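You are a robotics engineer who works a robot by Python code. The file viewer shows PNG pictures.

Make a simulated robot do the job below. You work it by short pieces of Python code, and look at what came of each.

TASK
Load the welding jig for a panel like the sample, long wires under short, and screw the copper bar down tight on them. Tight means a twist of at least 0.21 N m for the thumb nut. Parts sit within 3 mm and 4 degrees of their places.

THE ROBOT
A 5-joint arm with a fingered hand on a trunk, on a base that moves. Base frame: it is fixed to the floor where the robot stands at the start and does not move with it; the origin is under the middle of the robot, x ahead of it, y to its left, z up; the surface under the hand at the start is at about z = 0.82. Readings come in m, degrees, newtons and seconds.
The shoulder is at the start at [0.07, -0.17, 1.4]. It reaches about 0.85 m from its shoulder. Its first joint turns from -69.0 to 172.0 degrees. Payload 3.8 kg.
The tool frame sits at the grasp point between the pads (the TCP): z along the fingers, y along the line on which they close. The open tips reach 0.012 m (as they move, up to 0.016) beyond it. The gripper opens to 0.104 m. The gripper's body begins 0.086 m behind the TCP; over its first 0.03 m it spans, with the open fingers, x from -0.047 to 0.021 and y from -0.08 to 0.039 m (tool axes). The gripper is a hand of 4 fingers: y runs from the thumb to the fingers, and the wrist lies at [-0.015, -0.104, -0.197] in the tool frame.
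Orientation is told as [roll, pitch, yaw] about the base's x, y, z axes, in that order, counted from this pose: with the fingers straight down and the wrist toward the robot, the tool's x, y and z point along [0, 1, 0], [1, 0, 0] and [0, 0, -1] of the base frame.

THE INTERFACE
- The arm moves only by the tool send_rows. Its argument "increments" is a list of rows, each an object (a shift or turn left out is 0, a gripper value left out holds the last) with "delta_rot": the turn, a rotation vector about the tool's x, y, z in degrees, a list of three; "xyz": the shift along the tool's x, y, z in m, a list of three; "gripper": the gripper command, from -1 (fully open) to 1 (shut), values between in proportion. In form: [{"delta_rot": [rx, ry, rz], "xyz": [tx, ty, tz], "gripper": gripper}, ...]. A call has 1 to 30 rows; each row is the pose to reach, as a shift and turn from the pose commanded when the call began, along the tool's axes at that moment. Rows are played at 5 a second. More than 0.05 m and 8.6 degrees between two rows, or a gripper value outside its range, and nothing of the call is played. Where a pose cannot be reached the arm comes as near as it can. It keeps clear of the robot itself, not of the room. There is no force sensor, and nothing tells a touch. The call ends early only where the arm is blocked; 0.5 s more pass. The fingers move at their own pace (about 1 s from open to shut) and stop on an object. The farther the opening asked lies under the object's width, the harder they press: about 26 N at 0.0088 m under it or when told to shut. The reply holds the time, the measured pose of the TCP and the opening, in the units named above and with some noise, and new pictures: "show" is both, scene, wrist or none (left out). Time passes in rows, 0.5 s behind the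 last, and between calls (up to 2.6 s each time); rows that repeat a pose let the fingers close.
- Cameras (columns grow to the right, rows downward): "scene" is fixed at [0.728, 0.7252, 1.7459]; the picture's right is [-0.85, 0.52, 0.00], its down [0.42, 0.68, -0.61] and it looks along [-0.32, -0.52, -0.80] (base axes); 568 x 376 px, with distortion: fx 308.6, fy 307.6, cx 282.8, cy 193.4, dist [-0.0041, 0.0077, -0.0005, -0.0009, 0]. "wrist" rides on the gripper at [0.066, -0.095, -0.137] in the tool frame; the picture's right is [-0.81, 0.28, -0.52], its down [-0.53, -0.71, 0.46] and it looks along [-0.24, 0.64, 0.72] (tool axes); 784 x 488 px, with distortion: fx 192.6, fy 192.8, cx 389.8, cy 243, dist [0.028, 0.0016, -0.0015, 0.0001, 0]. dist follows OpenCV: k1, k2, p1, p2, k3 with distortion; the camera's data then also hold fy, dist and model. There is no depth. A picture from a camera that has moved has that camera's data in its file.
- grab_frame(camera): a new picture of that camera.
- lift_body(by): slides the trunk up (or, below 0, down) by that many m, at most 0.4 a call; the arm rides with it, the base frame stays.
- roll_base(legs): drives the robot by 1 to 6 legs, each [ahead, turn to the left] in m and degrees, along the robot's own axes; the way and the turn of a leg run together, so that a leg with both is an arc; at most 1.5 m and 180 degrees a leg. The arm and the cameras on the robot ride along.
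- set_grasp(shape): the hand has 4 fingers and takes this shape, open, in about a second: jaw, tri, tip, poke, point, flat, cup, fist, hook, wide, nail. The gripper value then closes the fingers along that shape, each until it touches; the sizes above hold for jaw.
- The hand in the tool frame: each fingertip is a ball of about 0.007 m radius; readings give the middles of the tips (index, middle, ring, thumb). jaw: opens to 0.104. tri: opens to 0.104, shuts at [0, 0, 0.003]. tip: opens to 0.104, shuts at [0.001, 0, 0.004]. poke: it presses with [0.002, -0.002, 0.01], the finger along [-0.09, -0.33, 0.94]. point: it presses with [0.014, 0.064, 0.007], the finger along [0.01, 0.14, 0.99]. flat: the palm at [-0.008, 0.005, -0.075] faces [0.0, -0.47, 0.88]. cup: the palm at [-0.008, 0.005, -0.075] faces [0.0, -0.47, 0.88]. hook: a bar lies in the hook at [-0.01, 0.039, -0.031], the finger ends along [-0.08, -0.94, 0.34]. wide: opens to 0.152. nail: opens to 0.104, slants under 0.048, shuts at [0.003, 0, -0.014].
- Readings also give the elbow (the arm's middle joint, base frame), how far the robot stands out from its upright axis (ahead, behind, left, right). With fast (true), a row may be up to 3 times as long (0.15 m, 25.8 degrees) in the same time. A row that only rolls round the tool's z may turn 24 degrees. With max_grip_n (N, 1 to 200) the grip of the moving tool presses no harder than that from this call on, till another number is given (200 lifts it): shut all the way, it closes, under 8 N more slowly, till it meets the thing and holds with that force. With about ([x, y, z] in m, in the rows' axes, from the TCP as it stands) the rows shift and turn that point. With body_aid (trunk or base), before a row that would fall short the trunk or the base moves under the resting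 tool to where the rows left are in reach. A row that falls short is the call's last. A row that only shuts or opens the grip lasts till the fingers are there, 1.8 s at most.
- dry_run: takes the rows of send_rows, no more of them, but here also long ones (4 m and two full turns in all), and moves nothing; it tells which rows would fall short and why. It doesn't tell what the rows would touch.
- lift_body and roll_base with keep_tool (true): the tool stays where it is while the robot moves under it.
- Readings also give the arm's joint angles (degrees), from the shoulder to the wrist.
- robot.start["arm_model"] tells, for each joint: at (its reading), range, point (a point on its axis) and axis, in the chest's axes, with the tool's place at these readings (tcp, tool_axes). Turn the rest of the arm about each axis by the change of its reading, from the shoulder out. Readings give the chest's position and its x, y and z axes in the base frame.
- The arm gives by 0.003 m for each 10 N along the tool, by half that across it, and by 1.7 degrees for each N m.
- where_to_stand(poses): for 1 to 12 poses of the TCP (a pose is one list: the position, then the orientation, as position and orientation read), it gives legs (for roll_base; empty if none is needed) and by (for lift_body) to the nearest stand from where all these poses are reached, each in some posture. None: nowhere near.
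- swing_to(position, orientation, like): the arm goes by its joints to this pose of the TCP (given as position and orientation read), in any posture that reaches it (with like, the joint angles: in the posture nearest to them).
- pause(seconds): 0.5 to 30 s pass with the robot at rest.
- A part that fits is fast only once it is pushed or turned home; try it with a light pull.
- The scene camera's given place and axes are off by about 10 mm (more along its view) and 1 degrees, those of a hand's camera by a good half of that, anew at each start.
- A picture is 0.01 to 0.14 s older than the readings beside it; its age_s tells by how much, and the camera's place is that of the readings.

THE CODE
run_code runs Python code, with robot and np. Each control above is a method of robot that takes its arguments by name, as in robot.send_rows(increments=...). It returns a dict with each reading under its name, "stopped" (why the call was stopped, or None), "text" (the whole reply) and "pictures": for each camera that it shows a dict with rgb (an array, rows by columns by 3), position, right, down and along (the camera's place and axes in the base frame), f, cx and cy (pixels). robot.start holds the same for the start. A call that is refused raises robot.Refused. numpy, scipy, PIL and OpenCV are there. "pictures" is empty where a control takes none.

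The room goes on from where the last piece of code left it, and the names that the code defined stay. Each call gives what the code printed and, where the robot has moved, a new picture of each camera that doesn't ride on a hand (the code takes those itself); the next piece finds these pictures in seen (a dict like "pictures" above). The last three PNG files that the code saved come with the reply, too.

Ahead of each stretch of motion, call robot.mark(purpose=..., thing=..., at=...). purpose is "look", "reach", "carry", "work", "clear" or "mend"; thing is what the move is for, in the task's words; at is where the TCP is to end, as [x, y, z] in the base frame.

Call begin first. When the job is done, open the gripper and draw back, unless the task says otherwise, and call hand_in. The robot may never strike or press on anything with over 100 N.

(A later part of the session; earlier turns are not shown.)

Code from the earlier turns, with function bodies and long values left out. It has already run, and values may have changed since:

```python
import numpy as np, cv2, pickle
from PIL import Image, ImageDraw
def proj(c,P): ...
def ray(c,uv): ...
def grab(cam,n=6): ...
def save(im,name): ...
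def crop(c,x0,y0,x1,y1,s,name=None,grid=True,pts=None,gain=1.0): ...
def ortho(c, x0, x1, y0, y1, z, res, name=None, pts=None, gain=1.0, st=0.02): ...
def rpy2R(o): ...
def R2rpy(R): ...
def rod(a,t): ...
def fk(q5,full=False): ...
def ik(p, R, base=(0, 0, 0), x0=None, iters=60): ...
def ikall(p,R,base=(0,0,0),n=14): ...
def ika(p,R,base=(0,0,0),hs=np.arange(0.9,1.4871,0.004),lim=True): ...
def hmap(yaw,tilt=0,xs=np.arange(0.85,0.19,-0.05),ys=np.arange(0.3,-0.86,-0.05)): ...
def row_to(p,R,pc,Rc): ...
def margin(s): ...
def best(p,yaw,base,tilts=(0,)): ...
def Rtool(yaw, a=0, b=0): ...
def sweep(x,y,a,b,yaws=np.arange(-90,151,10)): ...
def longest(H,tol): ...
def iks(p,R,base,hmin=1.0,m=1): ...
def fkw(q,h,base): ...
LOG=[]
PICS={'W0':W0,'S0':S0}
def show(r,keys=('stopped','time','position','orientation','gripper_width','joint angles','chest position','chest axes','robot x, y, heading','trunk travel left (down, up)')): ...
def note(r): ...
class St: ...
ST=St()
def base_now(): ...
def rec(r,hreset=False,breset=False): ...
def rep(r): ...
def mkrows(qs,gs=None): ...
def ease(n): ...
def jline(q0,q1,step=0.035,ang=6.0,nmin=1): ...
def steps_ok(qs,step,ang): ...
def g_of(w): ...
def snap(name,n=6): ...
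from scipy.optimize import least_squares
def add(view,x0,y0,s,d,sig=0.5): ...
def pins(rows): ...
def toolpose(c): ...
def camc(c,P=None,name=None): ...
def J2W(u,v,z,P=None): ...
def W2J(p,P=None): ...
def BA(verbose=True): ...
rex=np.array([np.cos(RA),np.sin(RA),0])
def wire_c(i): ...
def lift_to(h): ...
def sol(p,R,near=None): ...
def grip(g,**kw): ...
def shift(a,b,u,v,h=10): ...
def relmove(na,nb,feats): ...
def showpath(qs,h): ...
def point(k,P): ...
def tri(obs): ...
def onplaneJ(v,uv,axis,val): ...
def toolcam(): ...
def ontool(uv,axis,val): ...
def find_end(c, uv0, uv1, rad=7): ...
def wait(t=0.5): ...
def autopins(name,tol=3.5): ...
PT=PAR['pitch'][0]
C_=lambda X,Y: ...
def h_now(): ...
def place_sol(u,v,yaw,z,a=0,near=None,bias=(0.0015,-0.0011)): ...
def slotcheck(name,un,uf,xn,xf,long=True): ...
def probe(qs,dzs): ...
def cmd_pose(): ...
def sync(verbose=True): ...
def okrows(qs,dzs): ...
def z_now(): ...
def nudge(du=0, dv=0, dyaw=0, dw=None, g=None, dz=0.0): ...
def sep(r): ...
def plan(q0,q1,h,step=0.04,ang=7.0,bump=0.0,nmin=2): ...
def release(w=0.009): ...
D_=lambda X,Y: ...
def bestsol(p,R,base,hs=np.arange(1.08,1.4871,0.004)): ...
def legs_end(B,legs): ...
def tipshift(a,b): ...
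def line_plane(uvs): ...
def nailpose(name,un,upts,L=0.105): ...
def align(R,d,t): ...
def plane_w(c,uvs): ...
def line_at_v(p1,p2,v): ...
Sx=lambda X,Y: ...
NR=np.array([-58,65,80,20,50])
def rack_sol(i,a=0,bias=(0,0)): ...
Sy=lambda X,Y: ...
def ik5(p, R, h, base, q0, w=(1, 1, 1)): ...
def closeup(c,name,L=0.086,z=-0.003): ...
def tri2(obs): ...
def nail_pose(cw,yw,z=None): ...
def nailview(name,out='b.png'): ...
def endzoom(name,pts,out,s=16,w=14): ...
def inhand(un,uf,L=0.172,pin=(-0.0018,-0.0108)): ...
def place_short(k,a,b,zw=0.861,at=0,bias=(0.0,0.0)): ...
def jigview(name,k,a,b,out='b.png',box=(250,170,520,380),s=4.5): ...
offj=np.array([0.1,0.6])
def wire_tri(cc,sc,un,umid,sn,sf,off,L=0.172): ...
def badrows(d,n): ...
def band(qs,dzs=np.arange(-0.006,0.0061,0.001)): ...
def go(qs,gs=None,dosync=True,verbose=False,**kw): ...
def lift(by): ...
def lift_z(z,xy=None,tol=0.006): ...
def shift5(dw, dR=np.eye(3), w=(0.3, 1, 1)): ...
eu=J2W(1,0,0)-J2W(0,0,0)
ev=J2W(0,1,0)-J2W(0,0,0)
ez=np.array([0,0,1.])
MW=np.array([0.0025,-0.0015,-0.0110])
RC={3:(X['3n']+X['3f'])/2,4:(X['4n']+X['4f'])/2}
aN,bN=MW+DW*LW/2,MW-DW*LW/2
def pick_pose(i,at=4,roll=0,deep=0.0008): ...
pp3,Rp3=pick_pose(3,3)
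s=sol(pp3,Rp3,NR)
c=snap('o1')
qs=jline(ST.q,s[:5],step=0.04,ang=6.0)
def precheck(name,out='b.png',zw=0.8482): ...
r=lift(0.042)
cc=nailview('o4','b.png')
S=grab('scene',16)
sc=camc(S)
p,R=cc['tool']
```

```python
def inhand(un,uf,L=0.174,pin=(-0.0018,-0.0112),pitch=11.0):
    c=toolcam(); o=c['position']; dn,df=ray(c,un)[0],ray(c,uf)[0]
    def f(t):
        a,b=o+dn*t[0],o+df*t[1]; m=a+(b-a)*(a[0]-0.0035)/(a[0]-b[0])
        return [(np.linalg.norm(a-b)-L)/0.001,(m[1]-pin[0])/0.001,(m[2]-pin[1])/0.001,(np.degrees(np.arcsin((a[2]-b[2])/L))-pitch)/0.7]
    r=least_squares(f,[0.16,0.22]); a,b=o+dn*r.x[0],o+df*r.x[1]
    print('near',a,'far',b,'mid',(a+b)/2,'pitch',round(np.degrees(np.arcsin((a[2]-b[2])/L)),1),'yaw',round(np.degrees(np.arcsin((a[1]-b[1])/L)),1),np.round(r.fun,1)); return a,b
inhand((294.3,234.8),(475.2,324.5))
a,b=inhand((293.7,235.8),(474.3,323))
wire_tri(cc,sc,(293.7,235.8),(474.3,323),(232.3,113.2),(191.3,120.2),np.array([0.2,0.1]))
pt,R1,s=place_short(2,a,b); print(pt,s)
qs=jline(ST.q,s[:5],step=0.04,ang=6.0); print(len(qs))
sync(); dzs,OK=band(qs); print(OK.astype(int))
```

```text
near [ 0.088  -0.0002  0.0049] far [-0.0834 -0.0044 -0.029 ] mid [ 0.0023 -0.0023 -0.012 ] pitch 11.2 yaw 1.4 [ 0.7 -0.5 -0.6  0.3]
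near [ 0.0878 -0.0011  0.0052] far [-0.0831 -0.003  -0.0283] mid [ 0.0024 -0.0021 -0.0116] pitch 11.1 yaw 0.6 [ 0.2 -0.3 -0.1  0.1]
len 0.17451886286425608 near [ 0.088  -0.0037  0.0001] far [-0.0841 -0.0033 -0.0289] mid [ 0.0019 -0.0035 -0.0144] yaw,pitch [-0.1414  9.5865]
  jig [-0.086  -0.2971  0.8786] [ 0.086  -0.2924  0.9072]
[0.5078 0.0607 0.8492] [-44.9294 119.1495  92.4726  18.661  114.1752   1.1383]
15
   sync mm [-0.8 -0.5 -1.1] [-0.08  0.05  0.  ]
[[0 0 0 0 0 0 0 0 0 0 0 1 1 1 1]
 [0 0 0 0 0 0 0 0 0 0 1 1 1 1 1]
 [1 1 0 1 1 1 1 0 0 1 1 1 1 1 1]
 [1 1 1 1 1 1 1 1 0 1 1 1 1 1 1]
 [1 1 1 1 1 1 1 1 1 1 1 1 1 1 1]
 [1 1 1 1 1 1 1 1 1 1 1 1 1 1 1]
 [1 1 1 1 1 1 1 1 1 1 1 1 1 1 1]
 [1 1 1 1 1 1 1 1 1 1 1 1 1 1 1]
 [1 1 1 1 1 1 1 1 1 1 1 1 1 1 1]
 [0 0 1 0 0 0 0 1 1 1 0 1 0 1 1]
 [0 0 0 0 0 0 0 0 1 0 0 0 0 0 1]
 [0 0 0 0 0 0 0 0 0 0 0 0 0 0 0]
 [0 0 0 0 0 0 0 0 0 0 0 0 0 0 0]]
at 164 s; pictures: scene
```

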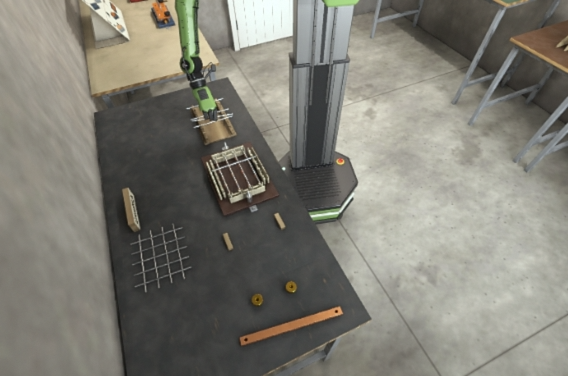

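```python
robot.mark(purpose='carry',thing='short wire 3',at=list(map(float,pt)))
r=go(qs,verbose=True); print(r['fingertips'])
c=snap('o5'); crop(camc(c),260,190,520,400,4,'a.png',gain=1.1)
r=lift_z(pt[2]+0.022,pt); print(r['fingertips'])
cc=jigview('o6',2,a,b)
```

```text
mid [-1.  -1.   0.  -1.  -1.  -1.  -1.   0.   1.  -0.5 -1.5 -1.5 -2.  -1.5 -1. ] wid [ 7  7  7  7  7  7  7  7  7  8  8 10  9 10 11]
   dz -0.0011 min band 7
t 167.2 stop None pos [0.5078, 0.0615, 1.1453] ori [11.0, 0.0, 83.7] w 0.0 h 1.4353
   meas-cmd mm [ 0.   0.8 -0. ] deg [-0.07 -0.05  0.24] dq [-0.07  0.05  0.13 -0.06 -0.28]
[[0.0041, 0.0049, -0.0126], [-0.0077, -0.0024, -0.056], [-0.025, -0.0057, -0.0643], [0.0029, -0.0097, -0.016]]
t 170.8 stop None pos [0.507, 0.0599, 0.8711] ori [11.1, -0.1, 83.4] w 0.0 h 1.1608
   meas-cmd mm [-0.8 -0.8 -0.2] deg [ 0.04  0.03 -0.06] dq [-0.07 -0.05  0.13 -0.16 -0.08]
[[0.0041, 0.0049, -0.0126], [-0.0077, -0.0024, -0.056], [-0.025, -0.0057, -0.0643], [0.0029, -0.0097, -0.016]]
tcp [-0.0007  0.0781  0.8707] ends [-0.0878  0.0761  0.8825] [0.0864 0.0759 0.8824] slot v 0.07633517854495492
at 171 s; pictures: scene, a.png, b.png
```

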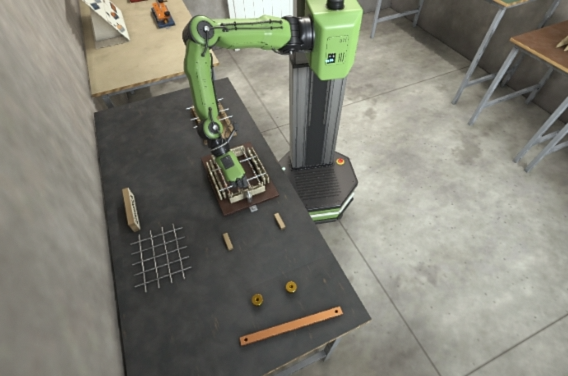

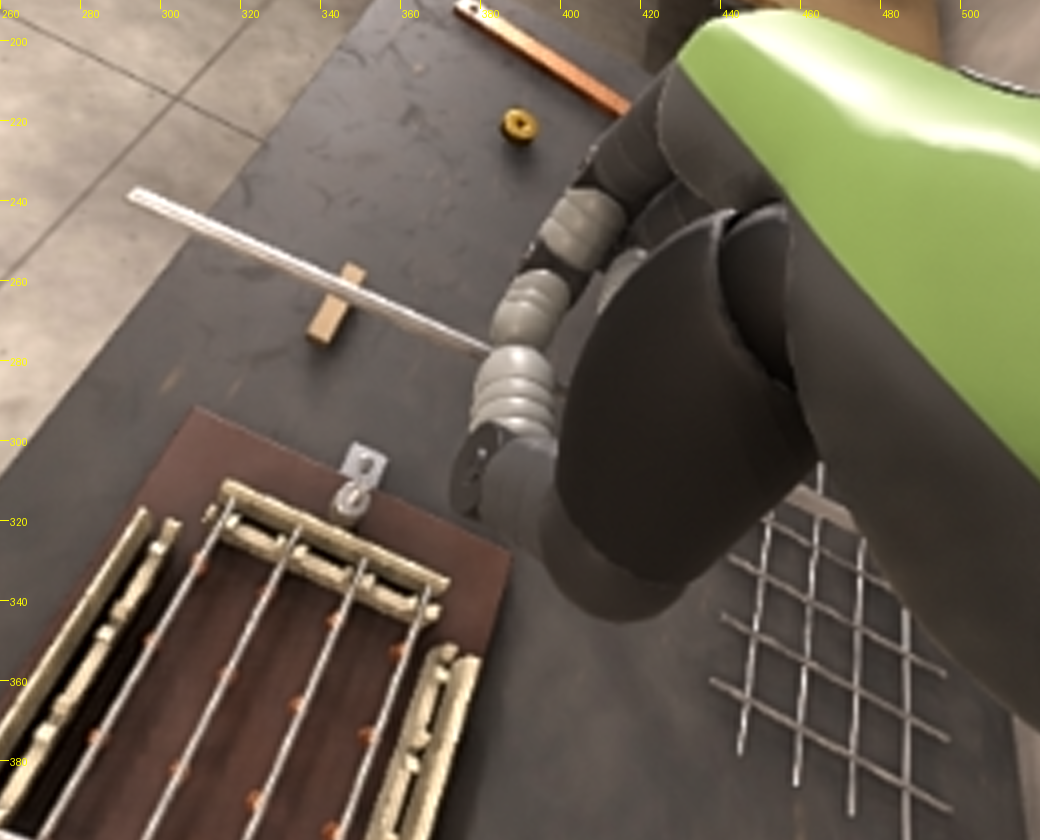

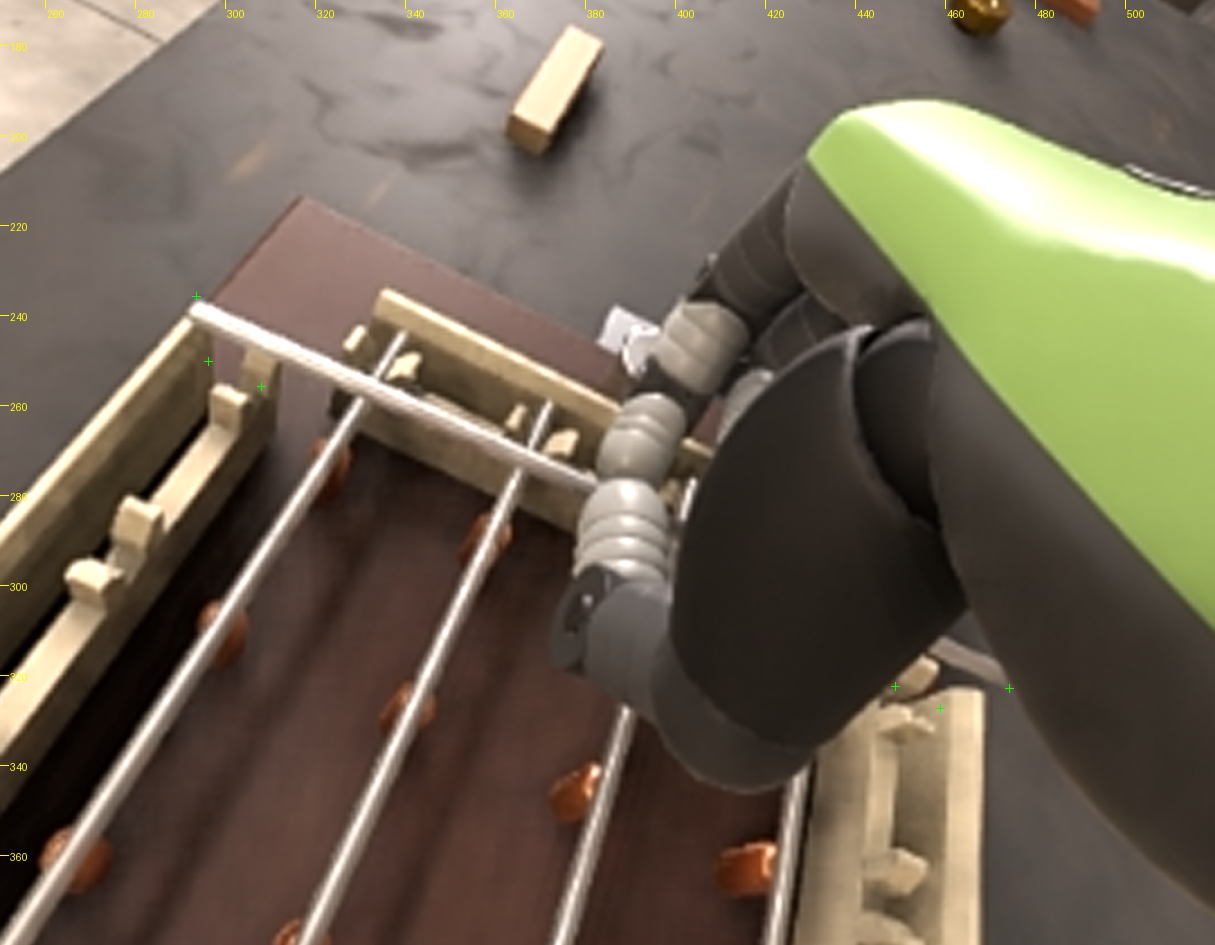

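```python
def slotzoom(cc,k,boxn,boxf):
    P=lambda sg:[J2W(sg*u,k*PT+dv,z) for u,dv,z in ((0.0745,0,0.857),(0.0745,0.0065,0.868),(0.0745,-0.0065,0.868),(0.0895,0,0.863))]
    A_=crop(cc,boxn[0],boxn[1],boxn[0]+50,boxn[1]+55,13,gain=1.1,pts=proj(cc,np.array(P(-1)))); B_=crop(cc,boxf[0],boxf[1],boxf[0]+50,boxf[1]+55,13,gain=1.2,pts=proj(cc,np.array(P(1))))
    I=Image.new('RGB',(1300,715)); I.paste(A_,(0,0)); I.paste(B_,(650,0)); I.save('a.png')
slotzoom(cc,2,(280,222),(432,292))
S=grab('scene',16); PICS['S15']=S; sc=camc(S); p,R=cc['tool']
crop(sc,205,160,280,215,15,'c.png',gain=1.1,pts=proj(sc,np.array([p+R@a,p+R@b]))-offj)
```

```text
at 171 s; pictures: a.png, c.png
```

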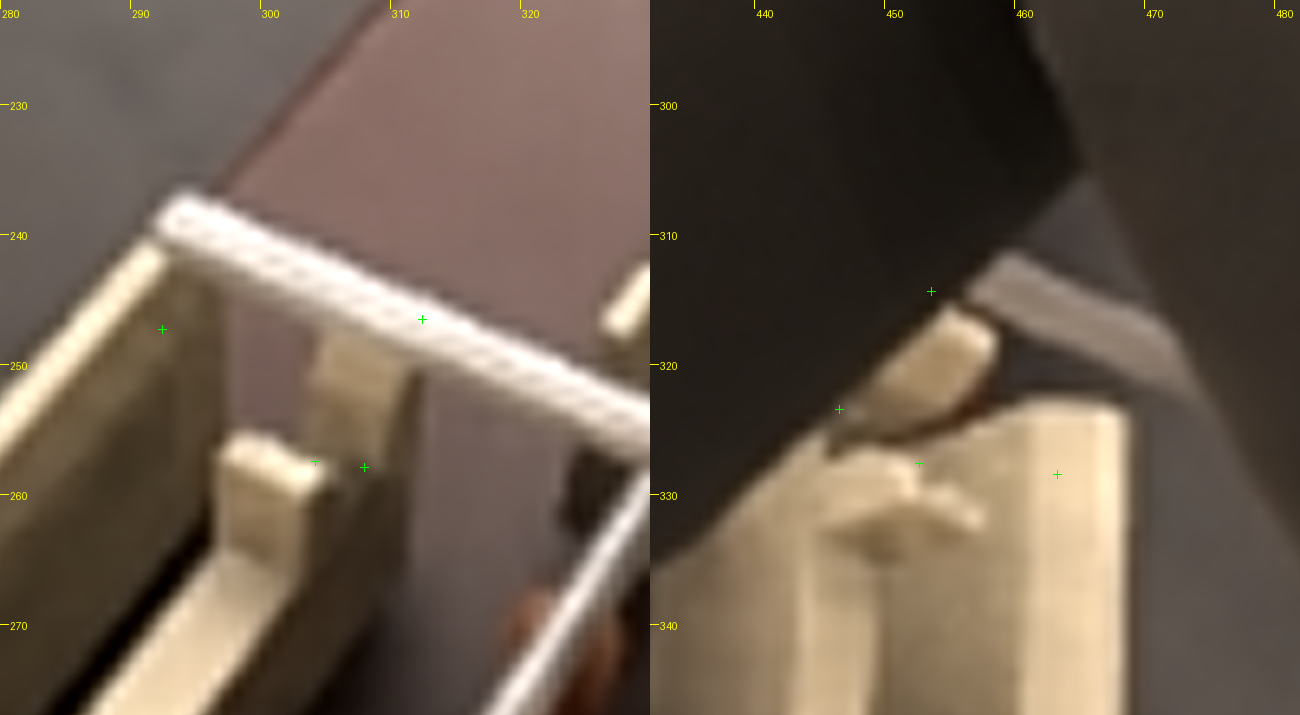

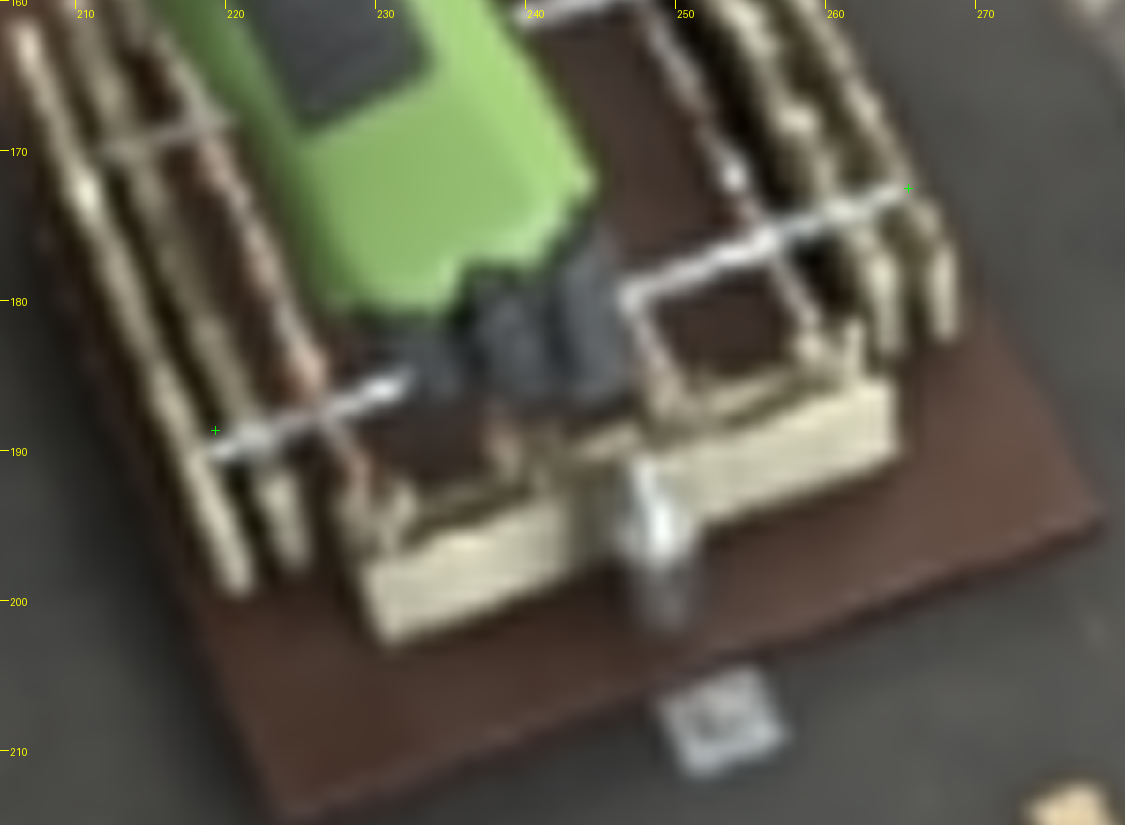

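```python
a,b=inhand((292.9,238.4),(474.0,320.3))
B=base_now(); h=h_now(); p0,R0=fkw(ST.q,h,B)
Rn=rod(ez,np.radians(-2.2))@R0; pn=p0-0.0015*ev+0.0008*eu
s=sol(pn,Rn,ST.q); print(s,h)
r=go([ST.q+(s[:5]-ST.q)*0.6,s[:5]],verbose=True)
cc=jigview('o7',2,a,b)
```

```text
near [ 0.087  -0.0035  0.0053] far [-0.0835 -0.0003 -0.0276] mid [ 0.0017 -0.0019 -0.0112] pitch 10.9 yaw -1.1 [-0.3 -0.1  0.4 -0.1]
[-45.3594 118.5967  93.3567  16.2106 115.2488   1.1668] 1.1604571428571429
   mid [-0.5  0. ] wid [12 13]
   dz -0.0001 min band 12
t 171.6 stop None pos [0.5073, 0.0593, 0.8655] ori [11.0, 0.1, 81.3] w 0.0 h 1.1607
   meas-cmd mm [-1.1  0.2  0.5] deg [ 9.21  7.75 83.21] dq [-0.14  0.1   0.14 -0.21  0.05]
tcp [-0.0396  0.0759  0.8692] ends [-0.0824  0.0013  0.8842] [0.0098 0.1484 0.876 ] slot v 0.07633517854495492
at 172 s; pictures: scene, b.png
```

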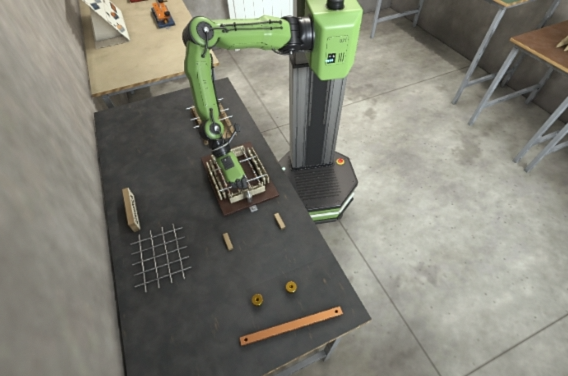

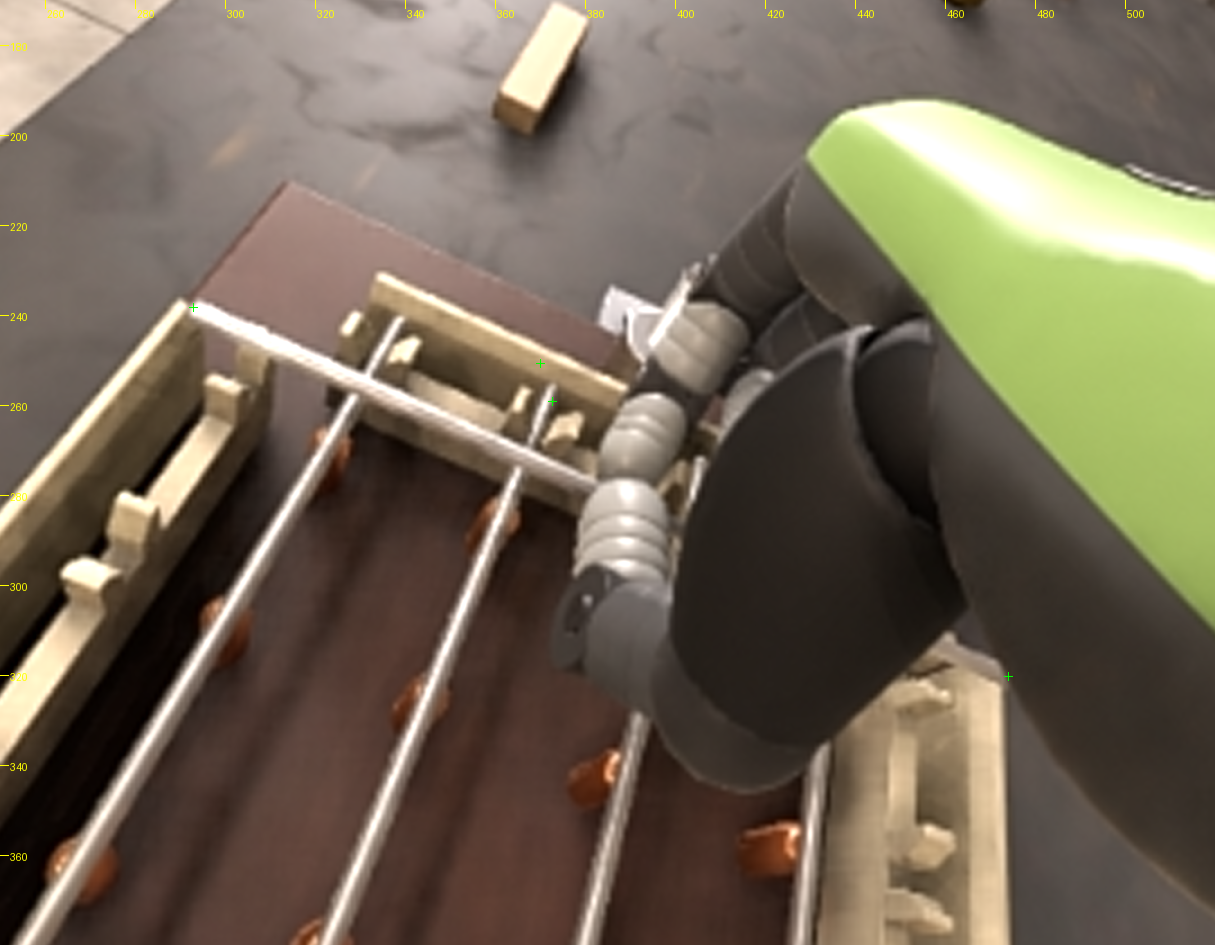

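```python
R0=np.array([[0,1,0],[1,0,0],[0,0,-1.]])
import types,builtins
def gnames(co):
    s=set(co.co_names)
    for k in co.co_consts:
        if isinstance(k,types.CodeType): s|=gnames(k)
    return s
G={}
for nm,f in list(globals().items()):
    if isinstance(f,types.FunctionType) and f.__globals__ is globals():
        for g in gnames(f.__code__):
            if g in globals() and not callable(globals()[g]) and not isinstance(globals()[g],types.ModuleType): G.setdefault(g,[]).append(nm)
for g,v in G.items(): print(g,v[:6])
rep(LOG[-1])
cc=jigview('o7',2,a,b); slotzoom(cc,2,(280,222),(432,292))
```

```text
T ['cam_R', 'ray', 'R2rpy', 'ik', 'ika', 'row_to']
robot ['grab', 'go', 'lift', 'grip', 'nudge', 'wait']
R0 ['rpy2R', 'R2rpy']
JI ['fk', 'rep', 'go']
pts_ ['fk']
q_at ['fk']
tcp0 ['fk']
RT0 ['fk']
axs_ ['fk']
hi ['ik', 'ikall', 'ika', 'margin', 'plan', 'ik5']
lo ['ik', 'ikall', 'ika', 'margin', 'plan', 'ik5']
rs ['ikall']
Wt ['ika']
At ['ika']
L2 ['ika']
up ['ika']
fo ['ika']
SH ['ika']
LOG ['note', 'h_now', 'rec', 'snap', 'z_now', 'lift_z']
rey ['f', 'rack_sol', 'pick_pose']
rex ['f', 'precheck']
ST ['base_now', 'h_now', 'rec', 'rep', 'mkrows', 'go']
q ['rep', 'go', 'snap', 'sol', 'nudge', 'cmd_pose']
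R ['mkrows', 'go', 'nudge', 'probe', 'sync', 'okrows']
p ['mkrows', 'go', 'nudge', 'probe', 'sync', 'okrows']
PICS ['snap', 'BA', 'relmove', 'tri', 'onplaneJ', 'toolcam']
OBS ['add', 'BA']
CT ['toolpose', 'camc', 'toolcam']
RCT ['toolpose', 'camc', 'toolcam']
PAR ['camc', 'J2W', 'W2J', 'BA', 'wire_c', 'tri']
x ['BA', 'relmove', 'plan', 'inhand', 'cmd_pose', 'ik5']
FT ['BA']
ZS ['rack_sol']
NR ['rack_sol']
zp ['slotcheck']
KEY ['cmd_pose']
tips ['sync']
jey ['line_at_v']
ZN ['nail_pose']
MW ['precheck', 'pick_pose']
PT ['place_short', 'jigview', 'slotzoom']
JY ['place_short']
RC ['pick_pose']
t 171.6 stop None pos [0.5073, 0.0593, 0.8655] ori [11.0, 0.1, 81.3] w 0.0 h 1.1607
   meas-cmd mm [-1.1  0.2  0.5] deg [-0.17 -0.04  0.04] dq [-0.14  0.1   0.14 -0.21  0.05]
tcp [-0.      0.0774  0.8651] ends [-0.0865  0.0763  0.8765] [0.0872 0.0748 0.8763] slot v 0.07633517854495492
at 172 s; pictures: b.png, a.png
```

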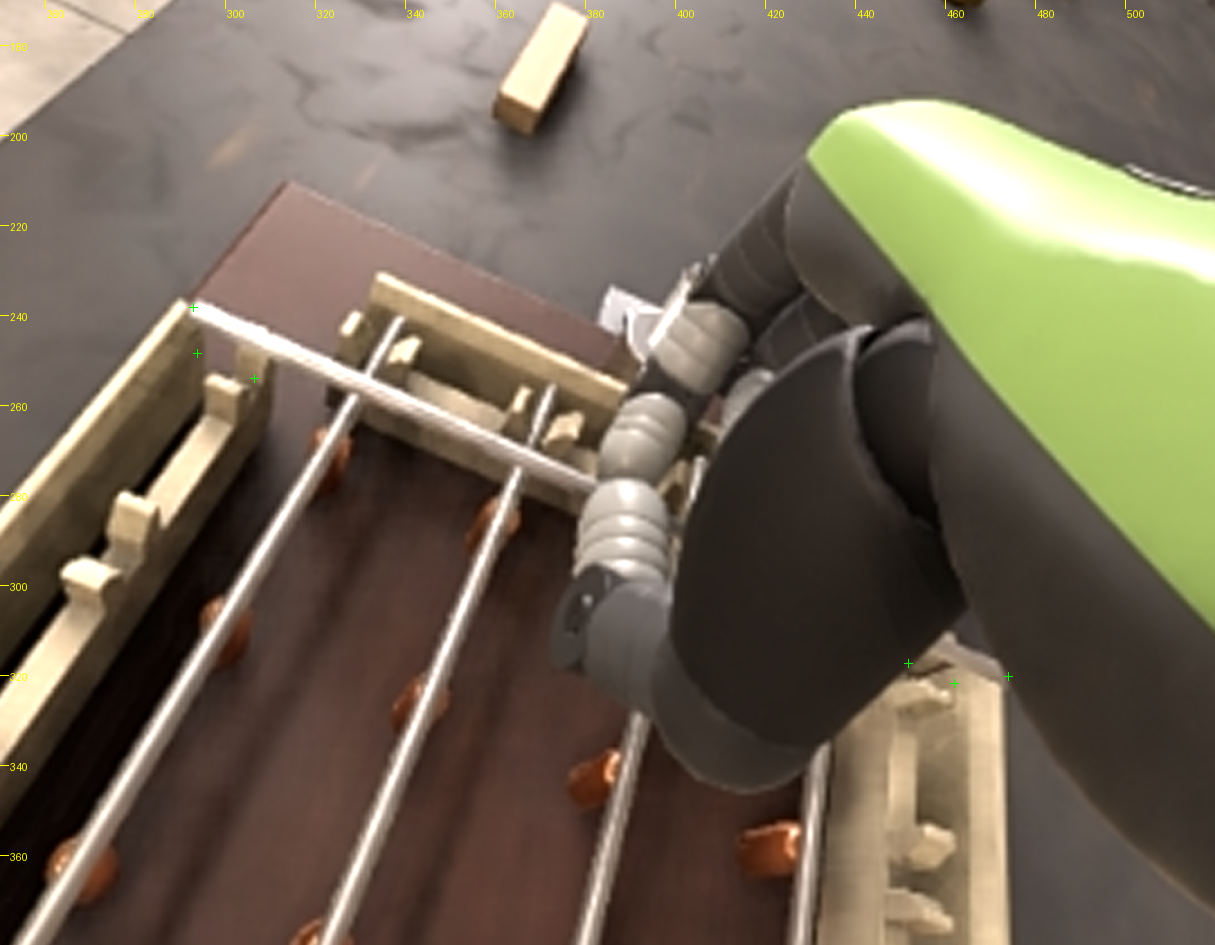

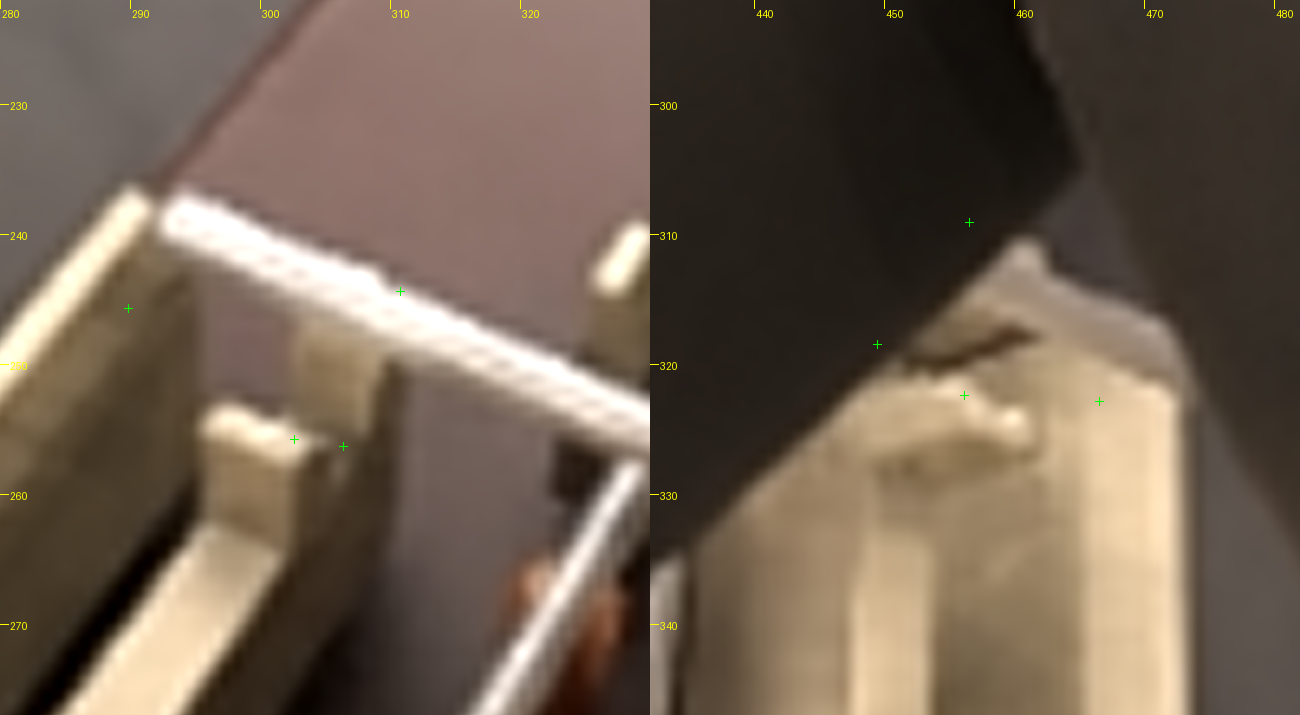

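```python
r=lift(-0.013); print(r['fingertips'])
cc=jigview('o8',2,a,b); slotzoom(cc,2,(280,222),(432,292))
```

```text
t 172.4 stop None pos [0.5069, 0.0593, 0.8523] ori [11.0, -0.1, 81.5] w 0.0 h 1.1483
   meas-cmd mm [-1.5  0.2  0.2] deg [ 0.03 -0.07  0.24] dq [-0.04  0.1   0.04 -0.01 -0.05]
[[0.0041, 0.0049, -0.0126], [-0.0077, -0.0024, -0.056], [-0.025, -0.0057, -0.0643], [0.0029, -0.0097, -0.016]]
tcp [-0.0006  0.0773  0.8522] ends [-0.0871  0.0759  0.8636] [0.0867 0.0749 0.8633] slot v 0.07633517854495492
at 172 s; pictures: scene, b.png, a.png
```

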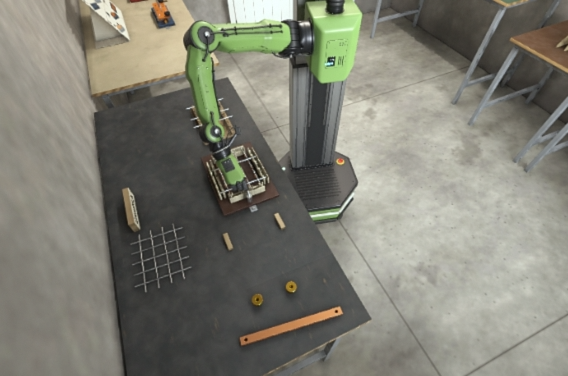

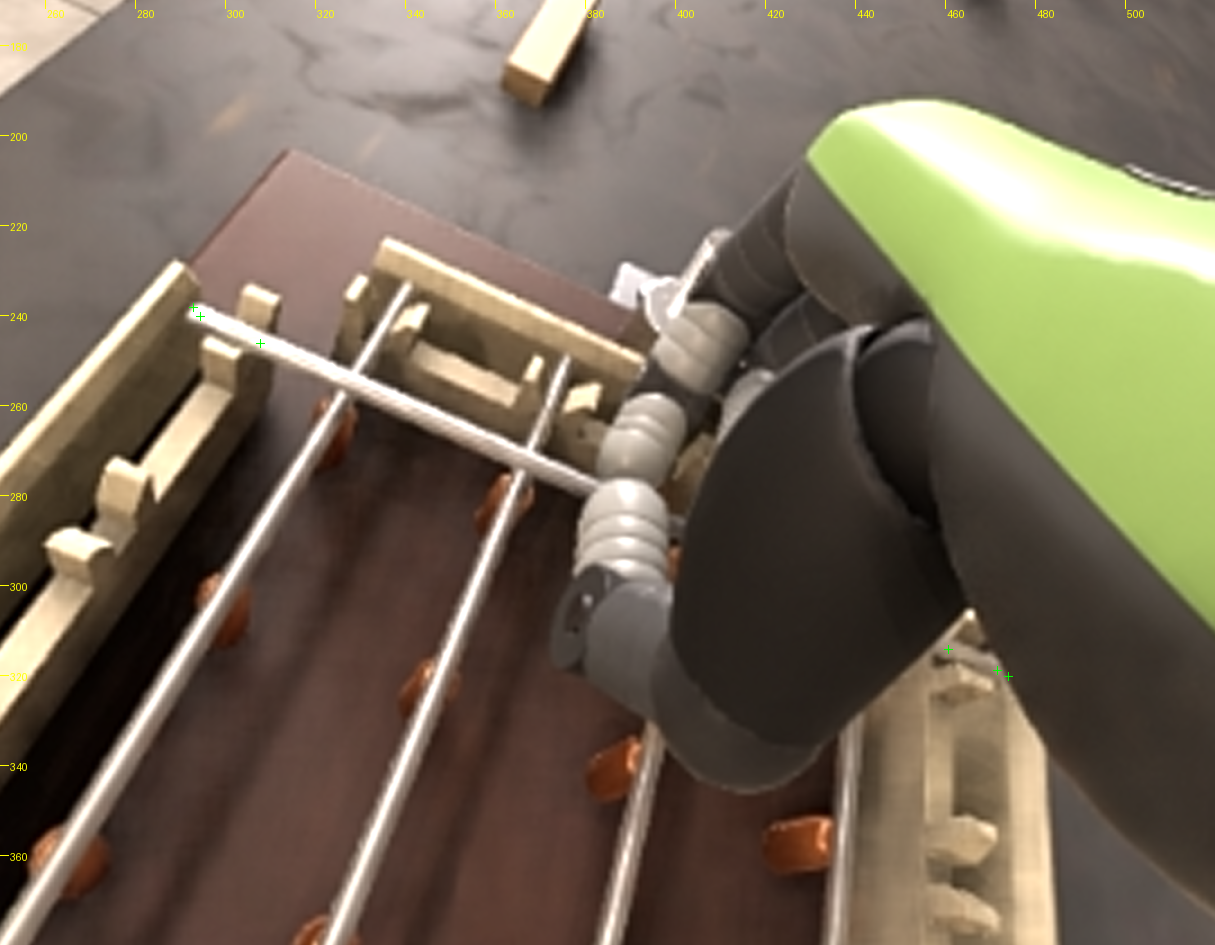

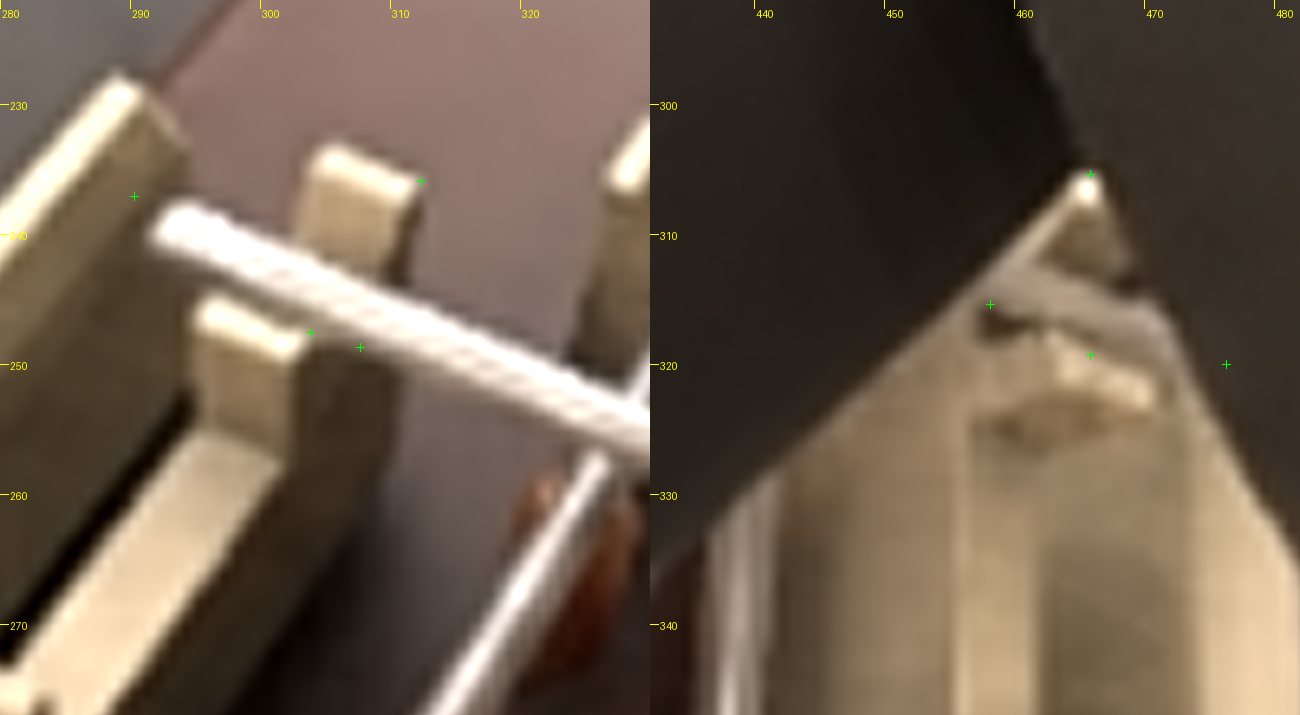

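```python
robot.mark(purpose='clear',thing='short wire 3',at=list(map(float,J2W(0,2*PT,0.9))))
r=grip(g_of(0.0085))
cc=jigview('o9',2,a,b); slotzoom(cc,2,(280,222),(432,292))
```

```text
t 173.7 stop None pos [0.509, 0.0591, 0.8531] ori [11.0, -0.1, 81.0] w 0.0091 h 1.1496
   meas-cmd mm [ 0.6 -0.   0.8] deg [ 0.03 -0.07 -0.26] dq [-0.04 -0.1   0.14 -0.31 -0.05]
   tips [[0.0028, 0.0116, -0.0131], [-0.0078, -0.0041, -0.0508], [-0.0251, -0.0068, -0.0583], [0.0024, -0.0119, -0.0155]]
tcp [0.0016 0.0766 0.8525] ends [-0.0849  0.0759  0.8639] [0.0888 0.0736 0.8637] slot v 0.07633517854495492
at 174 s; pictures: scene, b.png, a.png
```

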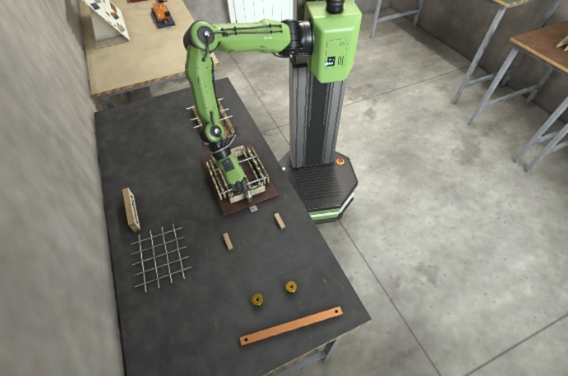

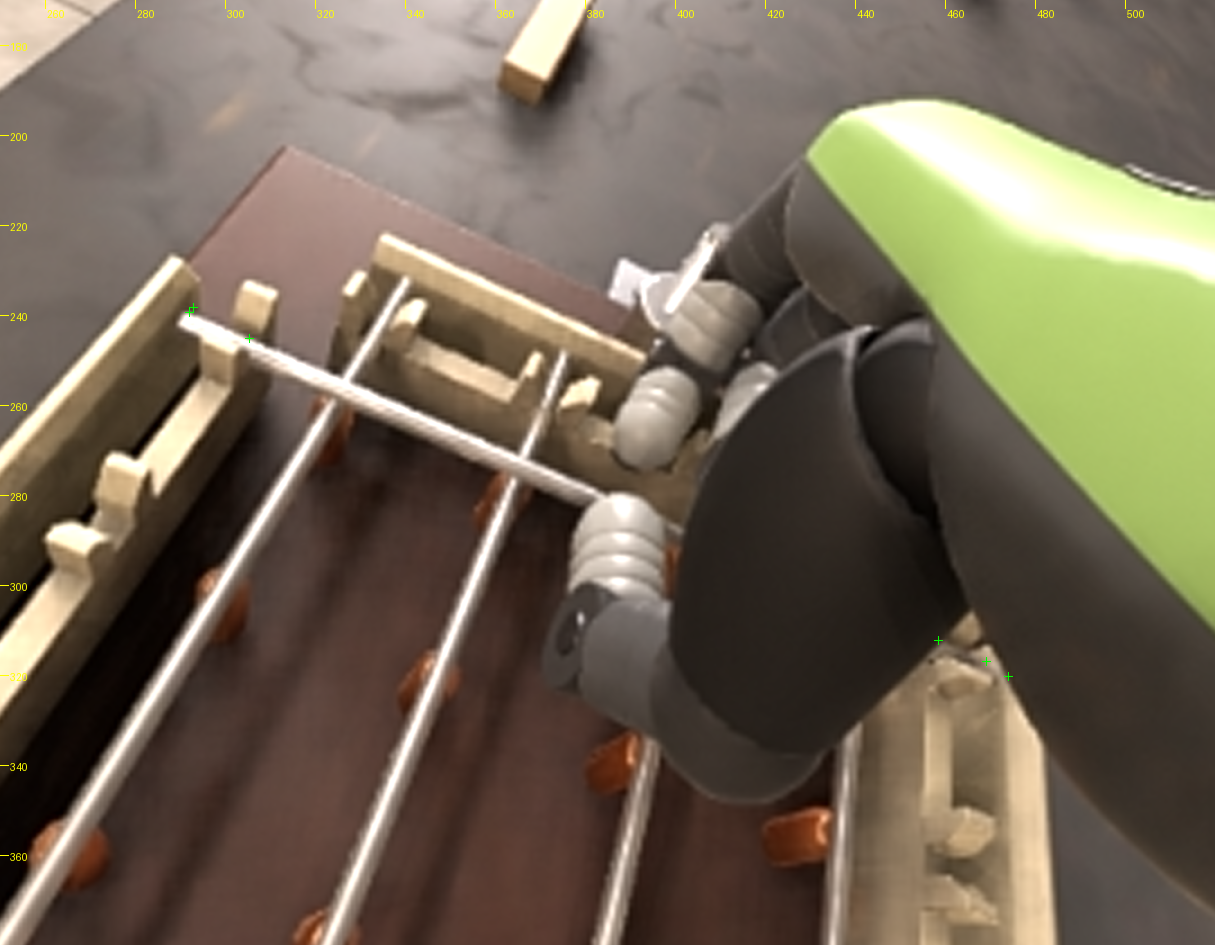

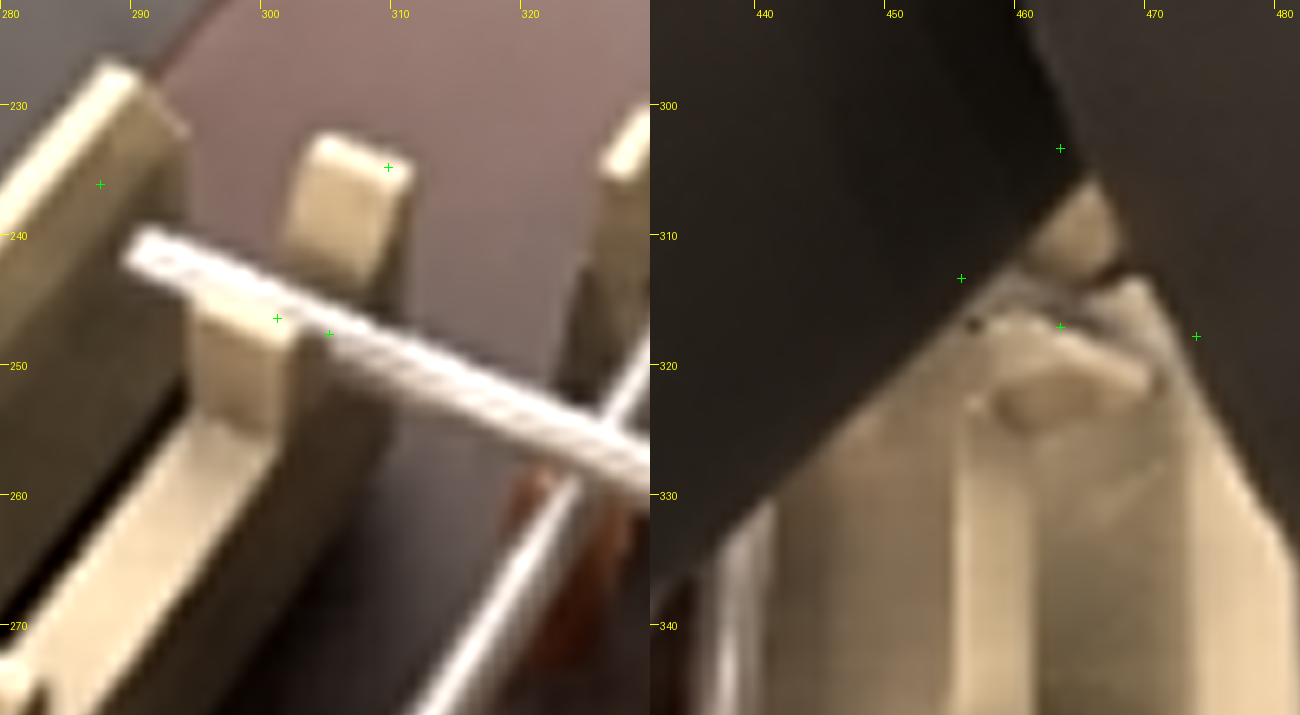

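```python
def goto_wire(i,tag,at=0):
    global ppi
    ppi,Rp=pick_pose(i,at); s=sol(ppi,Rp,NR); print(s)
    robot.mark(purpose='reach',thing='short wire %d'%i,at=list(map(float,ppi)))
    lift(s[5]+0.025-h_now())
    c=snap(tag+'a'); crop(camc(c),230,200,520,440,4,'a.png',gain=1.1)
    qs=jline(ST.q,s[:5],step=0.04,ang=6.0)
    zs=[fkw(q,h_now(),base_now())[0] for q in qs]; assert min(z[2] for z in zs)>0.857 and all(z[2]>0.90 for z in zs if z[1]>-0.2),zs
    r=go(qs,[g_of(0.012)]+[None]*(len(qs)-1))
    cc=precheck(tag+'b'); print(cc['tool'][0]-ppi)
goto_wire(4,'p1')
```

```text
[-59.9661  59.8151  74.3111  27.1246  45.9847   1.4003]
t 177.4 stop None pos [0.5092, 0.0578, 1.1282] ori [11.0, 0.1, 81.3] w 0.0097 h 1.4262
   meas-cmd mm [ 0.8 -1.3 -1.8] deg [-0.17 -0.04  0.04] dq [-0.14  0.    0.04 -0.11 -0.05]
   dz -0.0029 min band 6
t 181.1 stop None pos [0.4596, -0.3338, 0.8594] ori [-0.2, 0.0, 83.7] w 0.0123 h 1.4247
   meas-cmd mm [-1.  -0.9 -2.1] deg [-0.02 -0.2  -0.15] dq [ 0.17 -0.52 -0.11 -0.12 -0.48]
[-0.0011 -0.0009  0.0226]
at 181 s; pictures: scene, a.png, b.png
```

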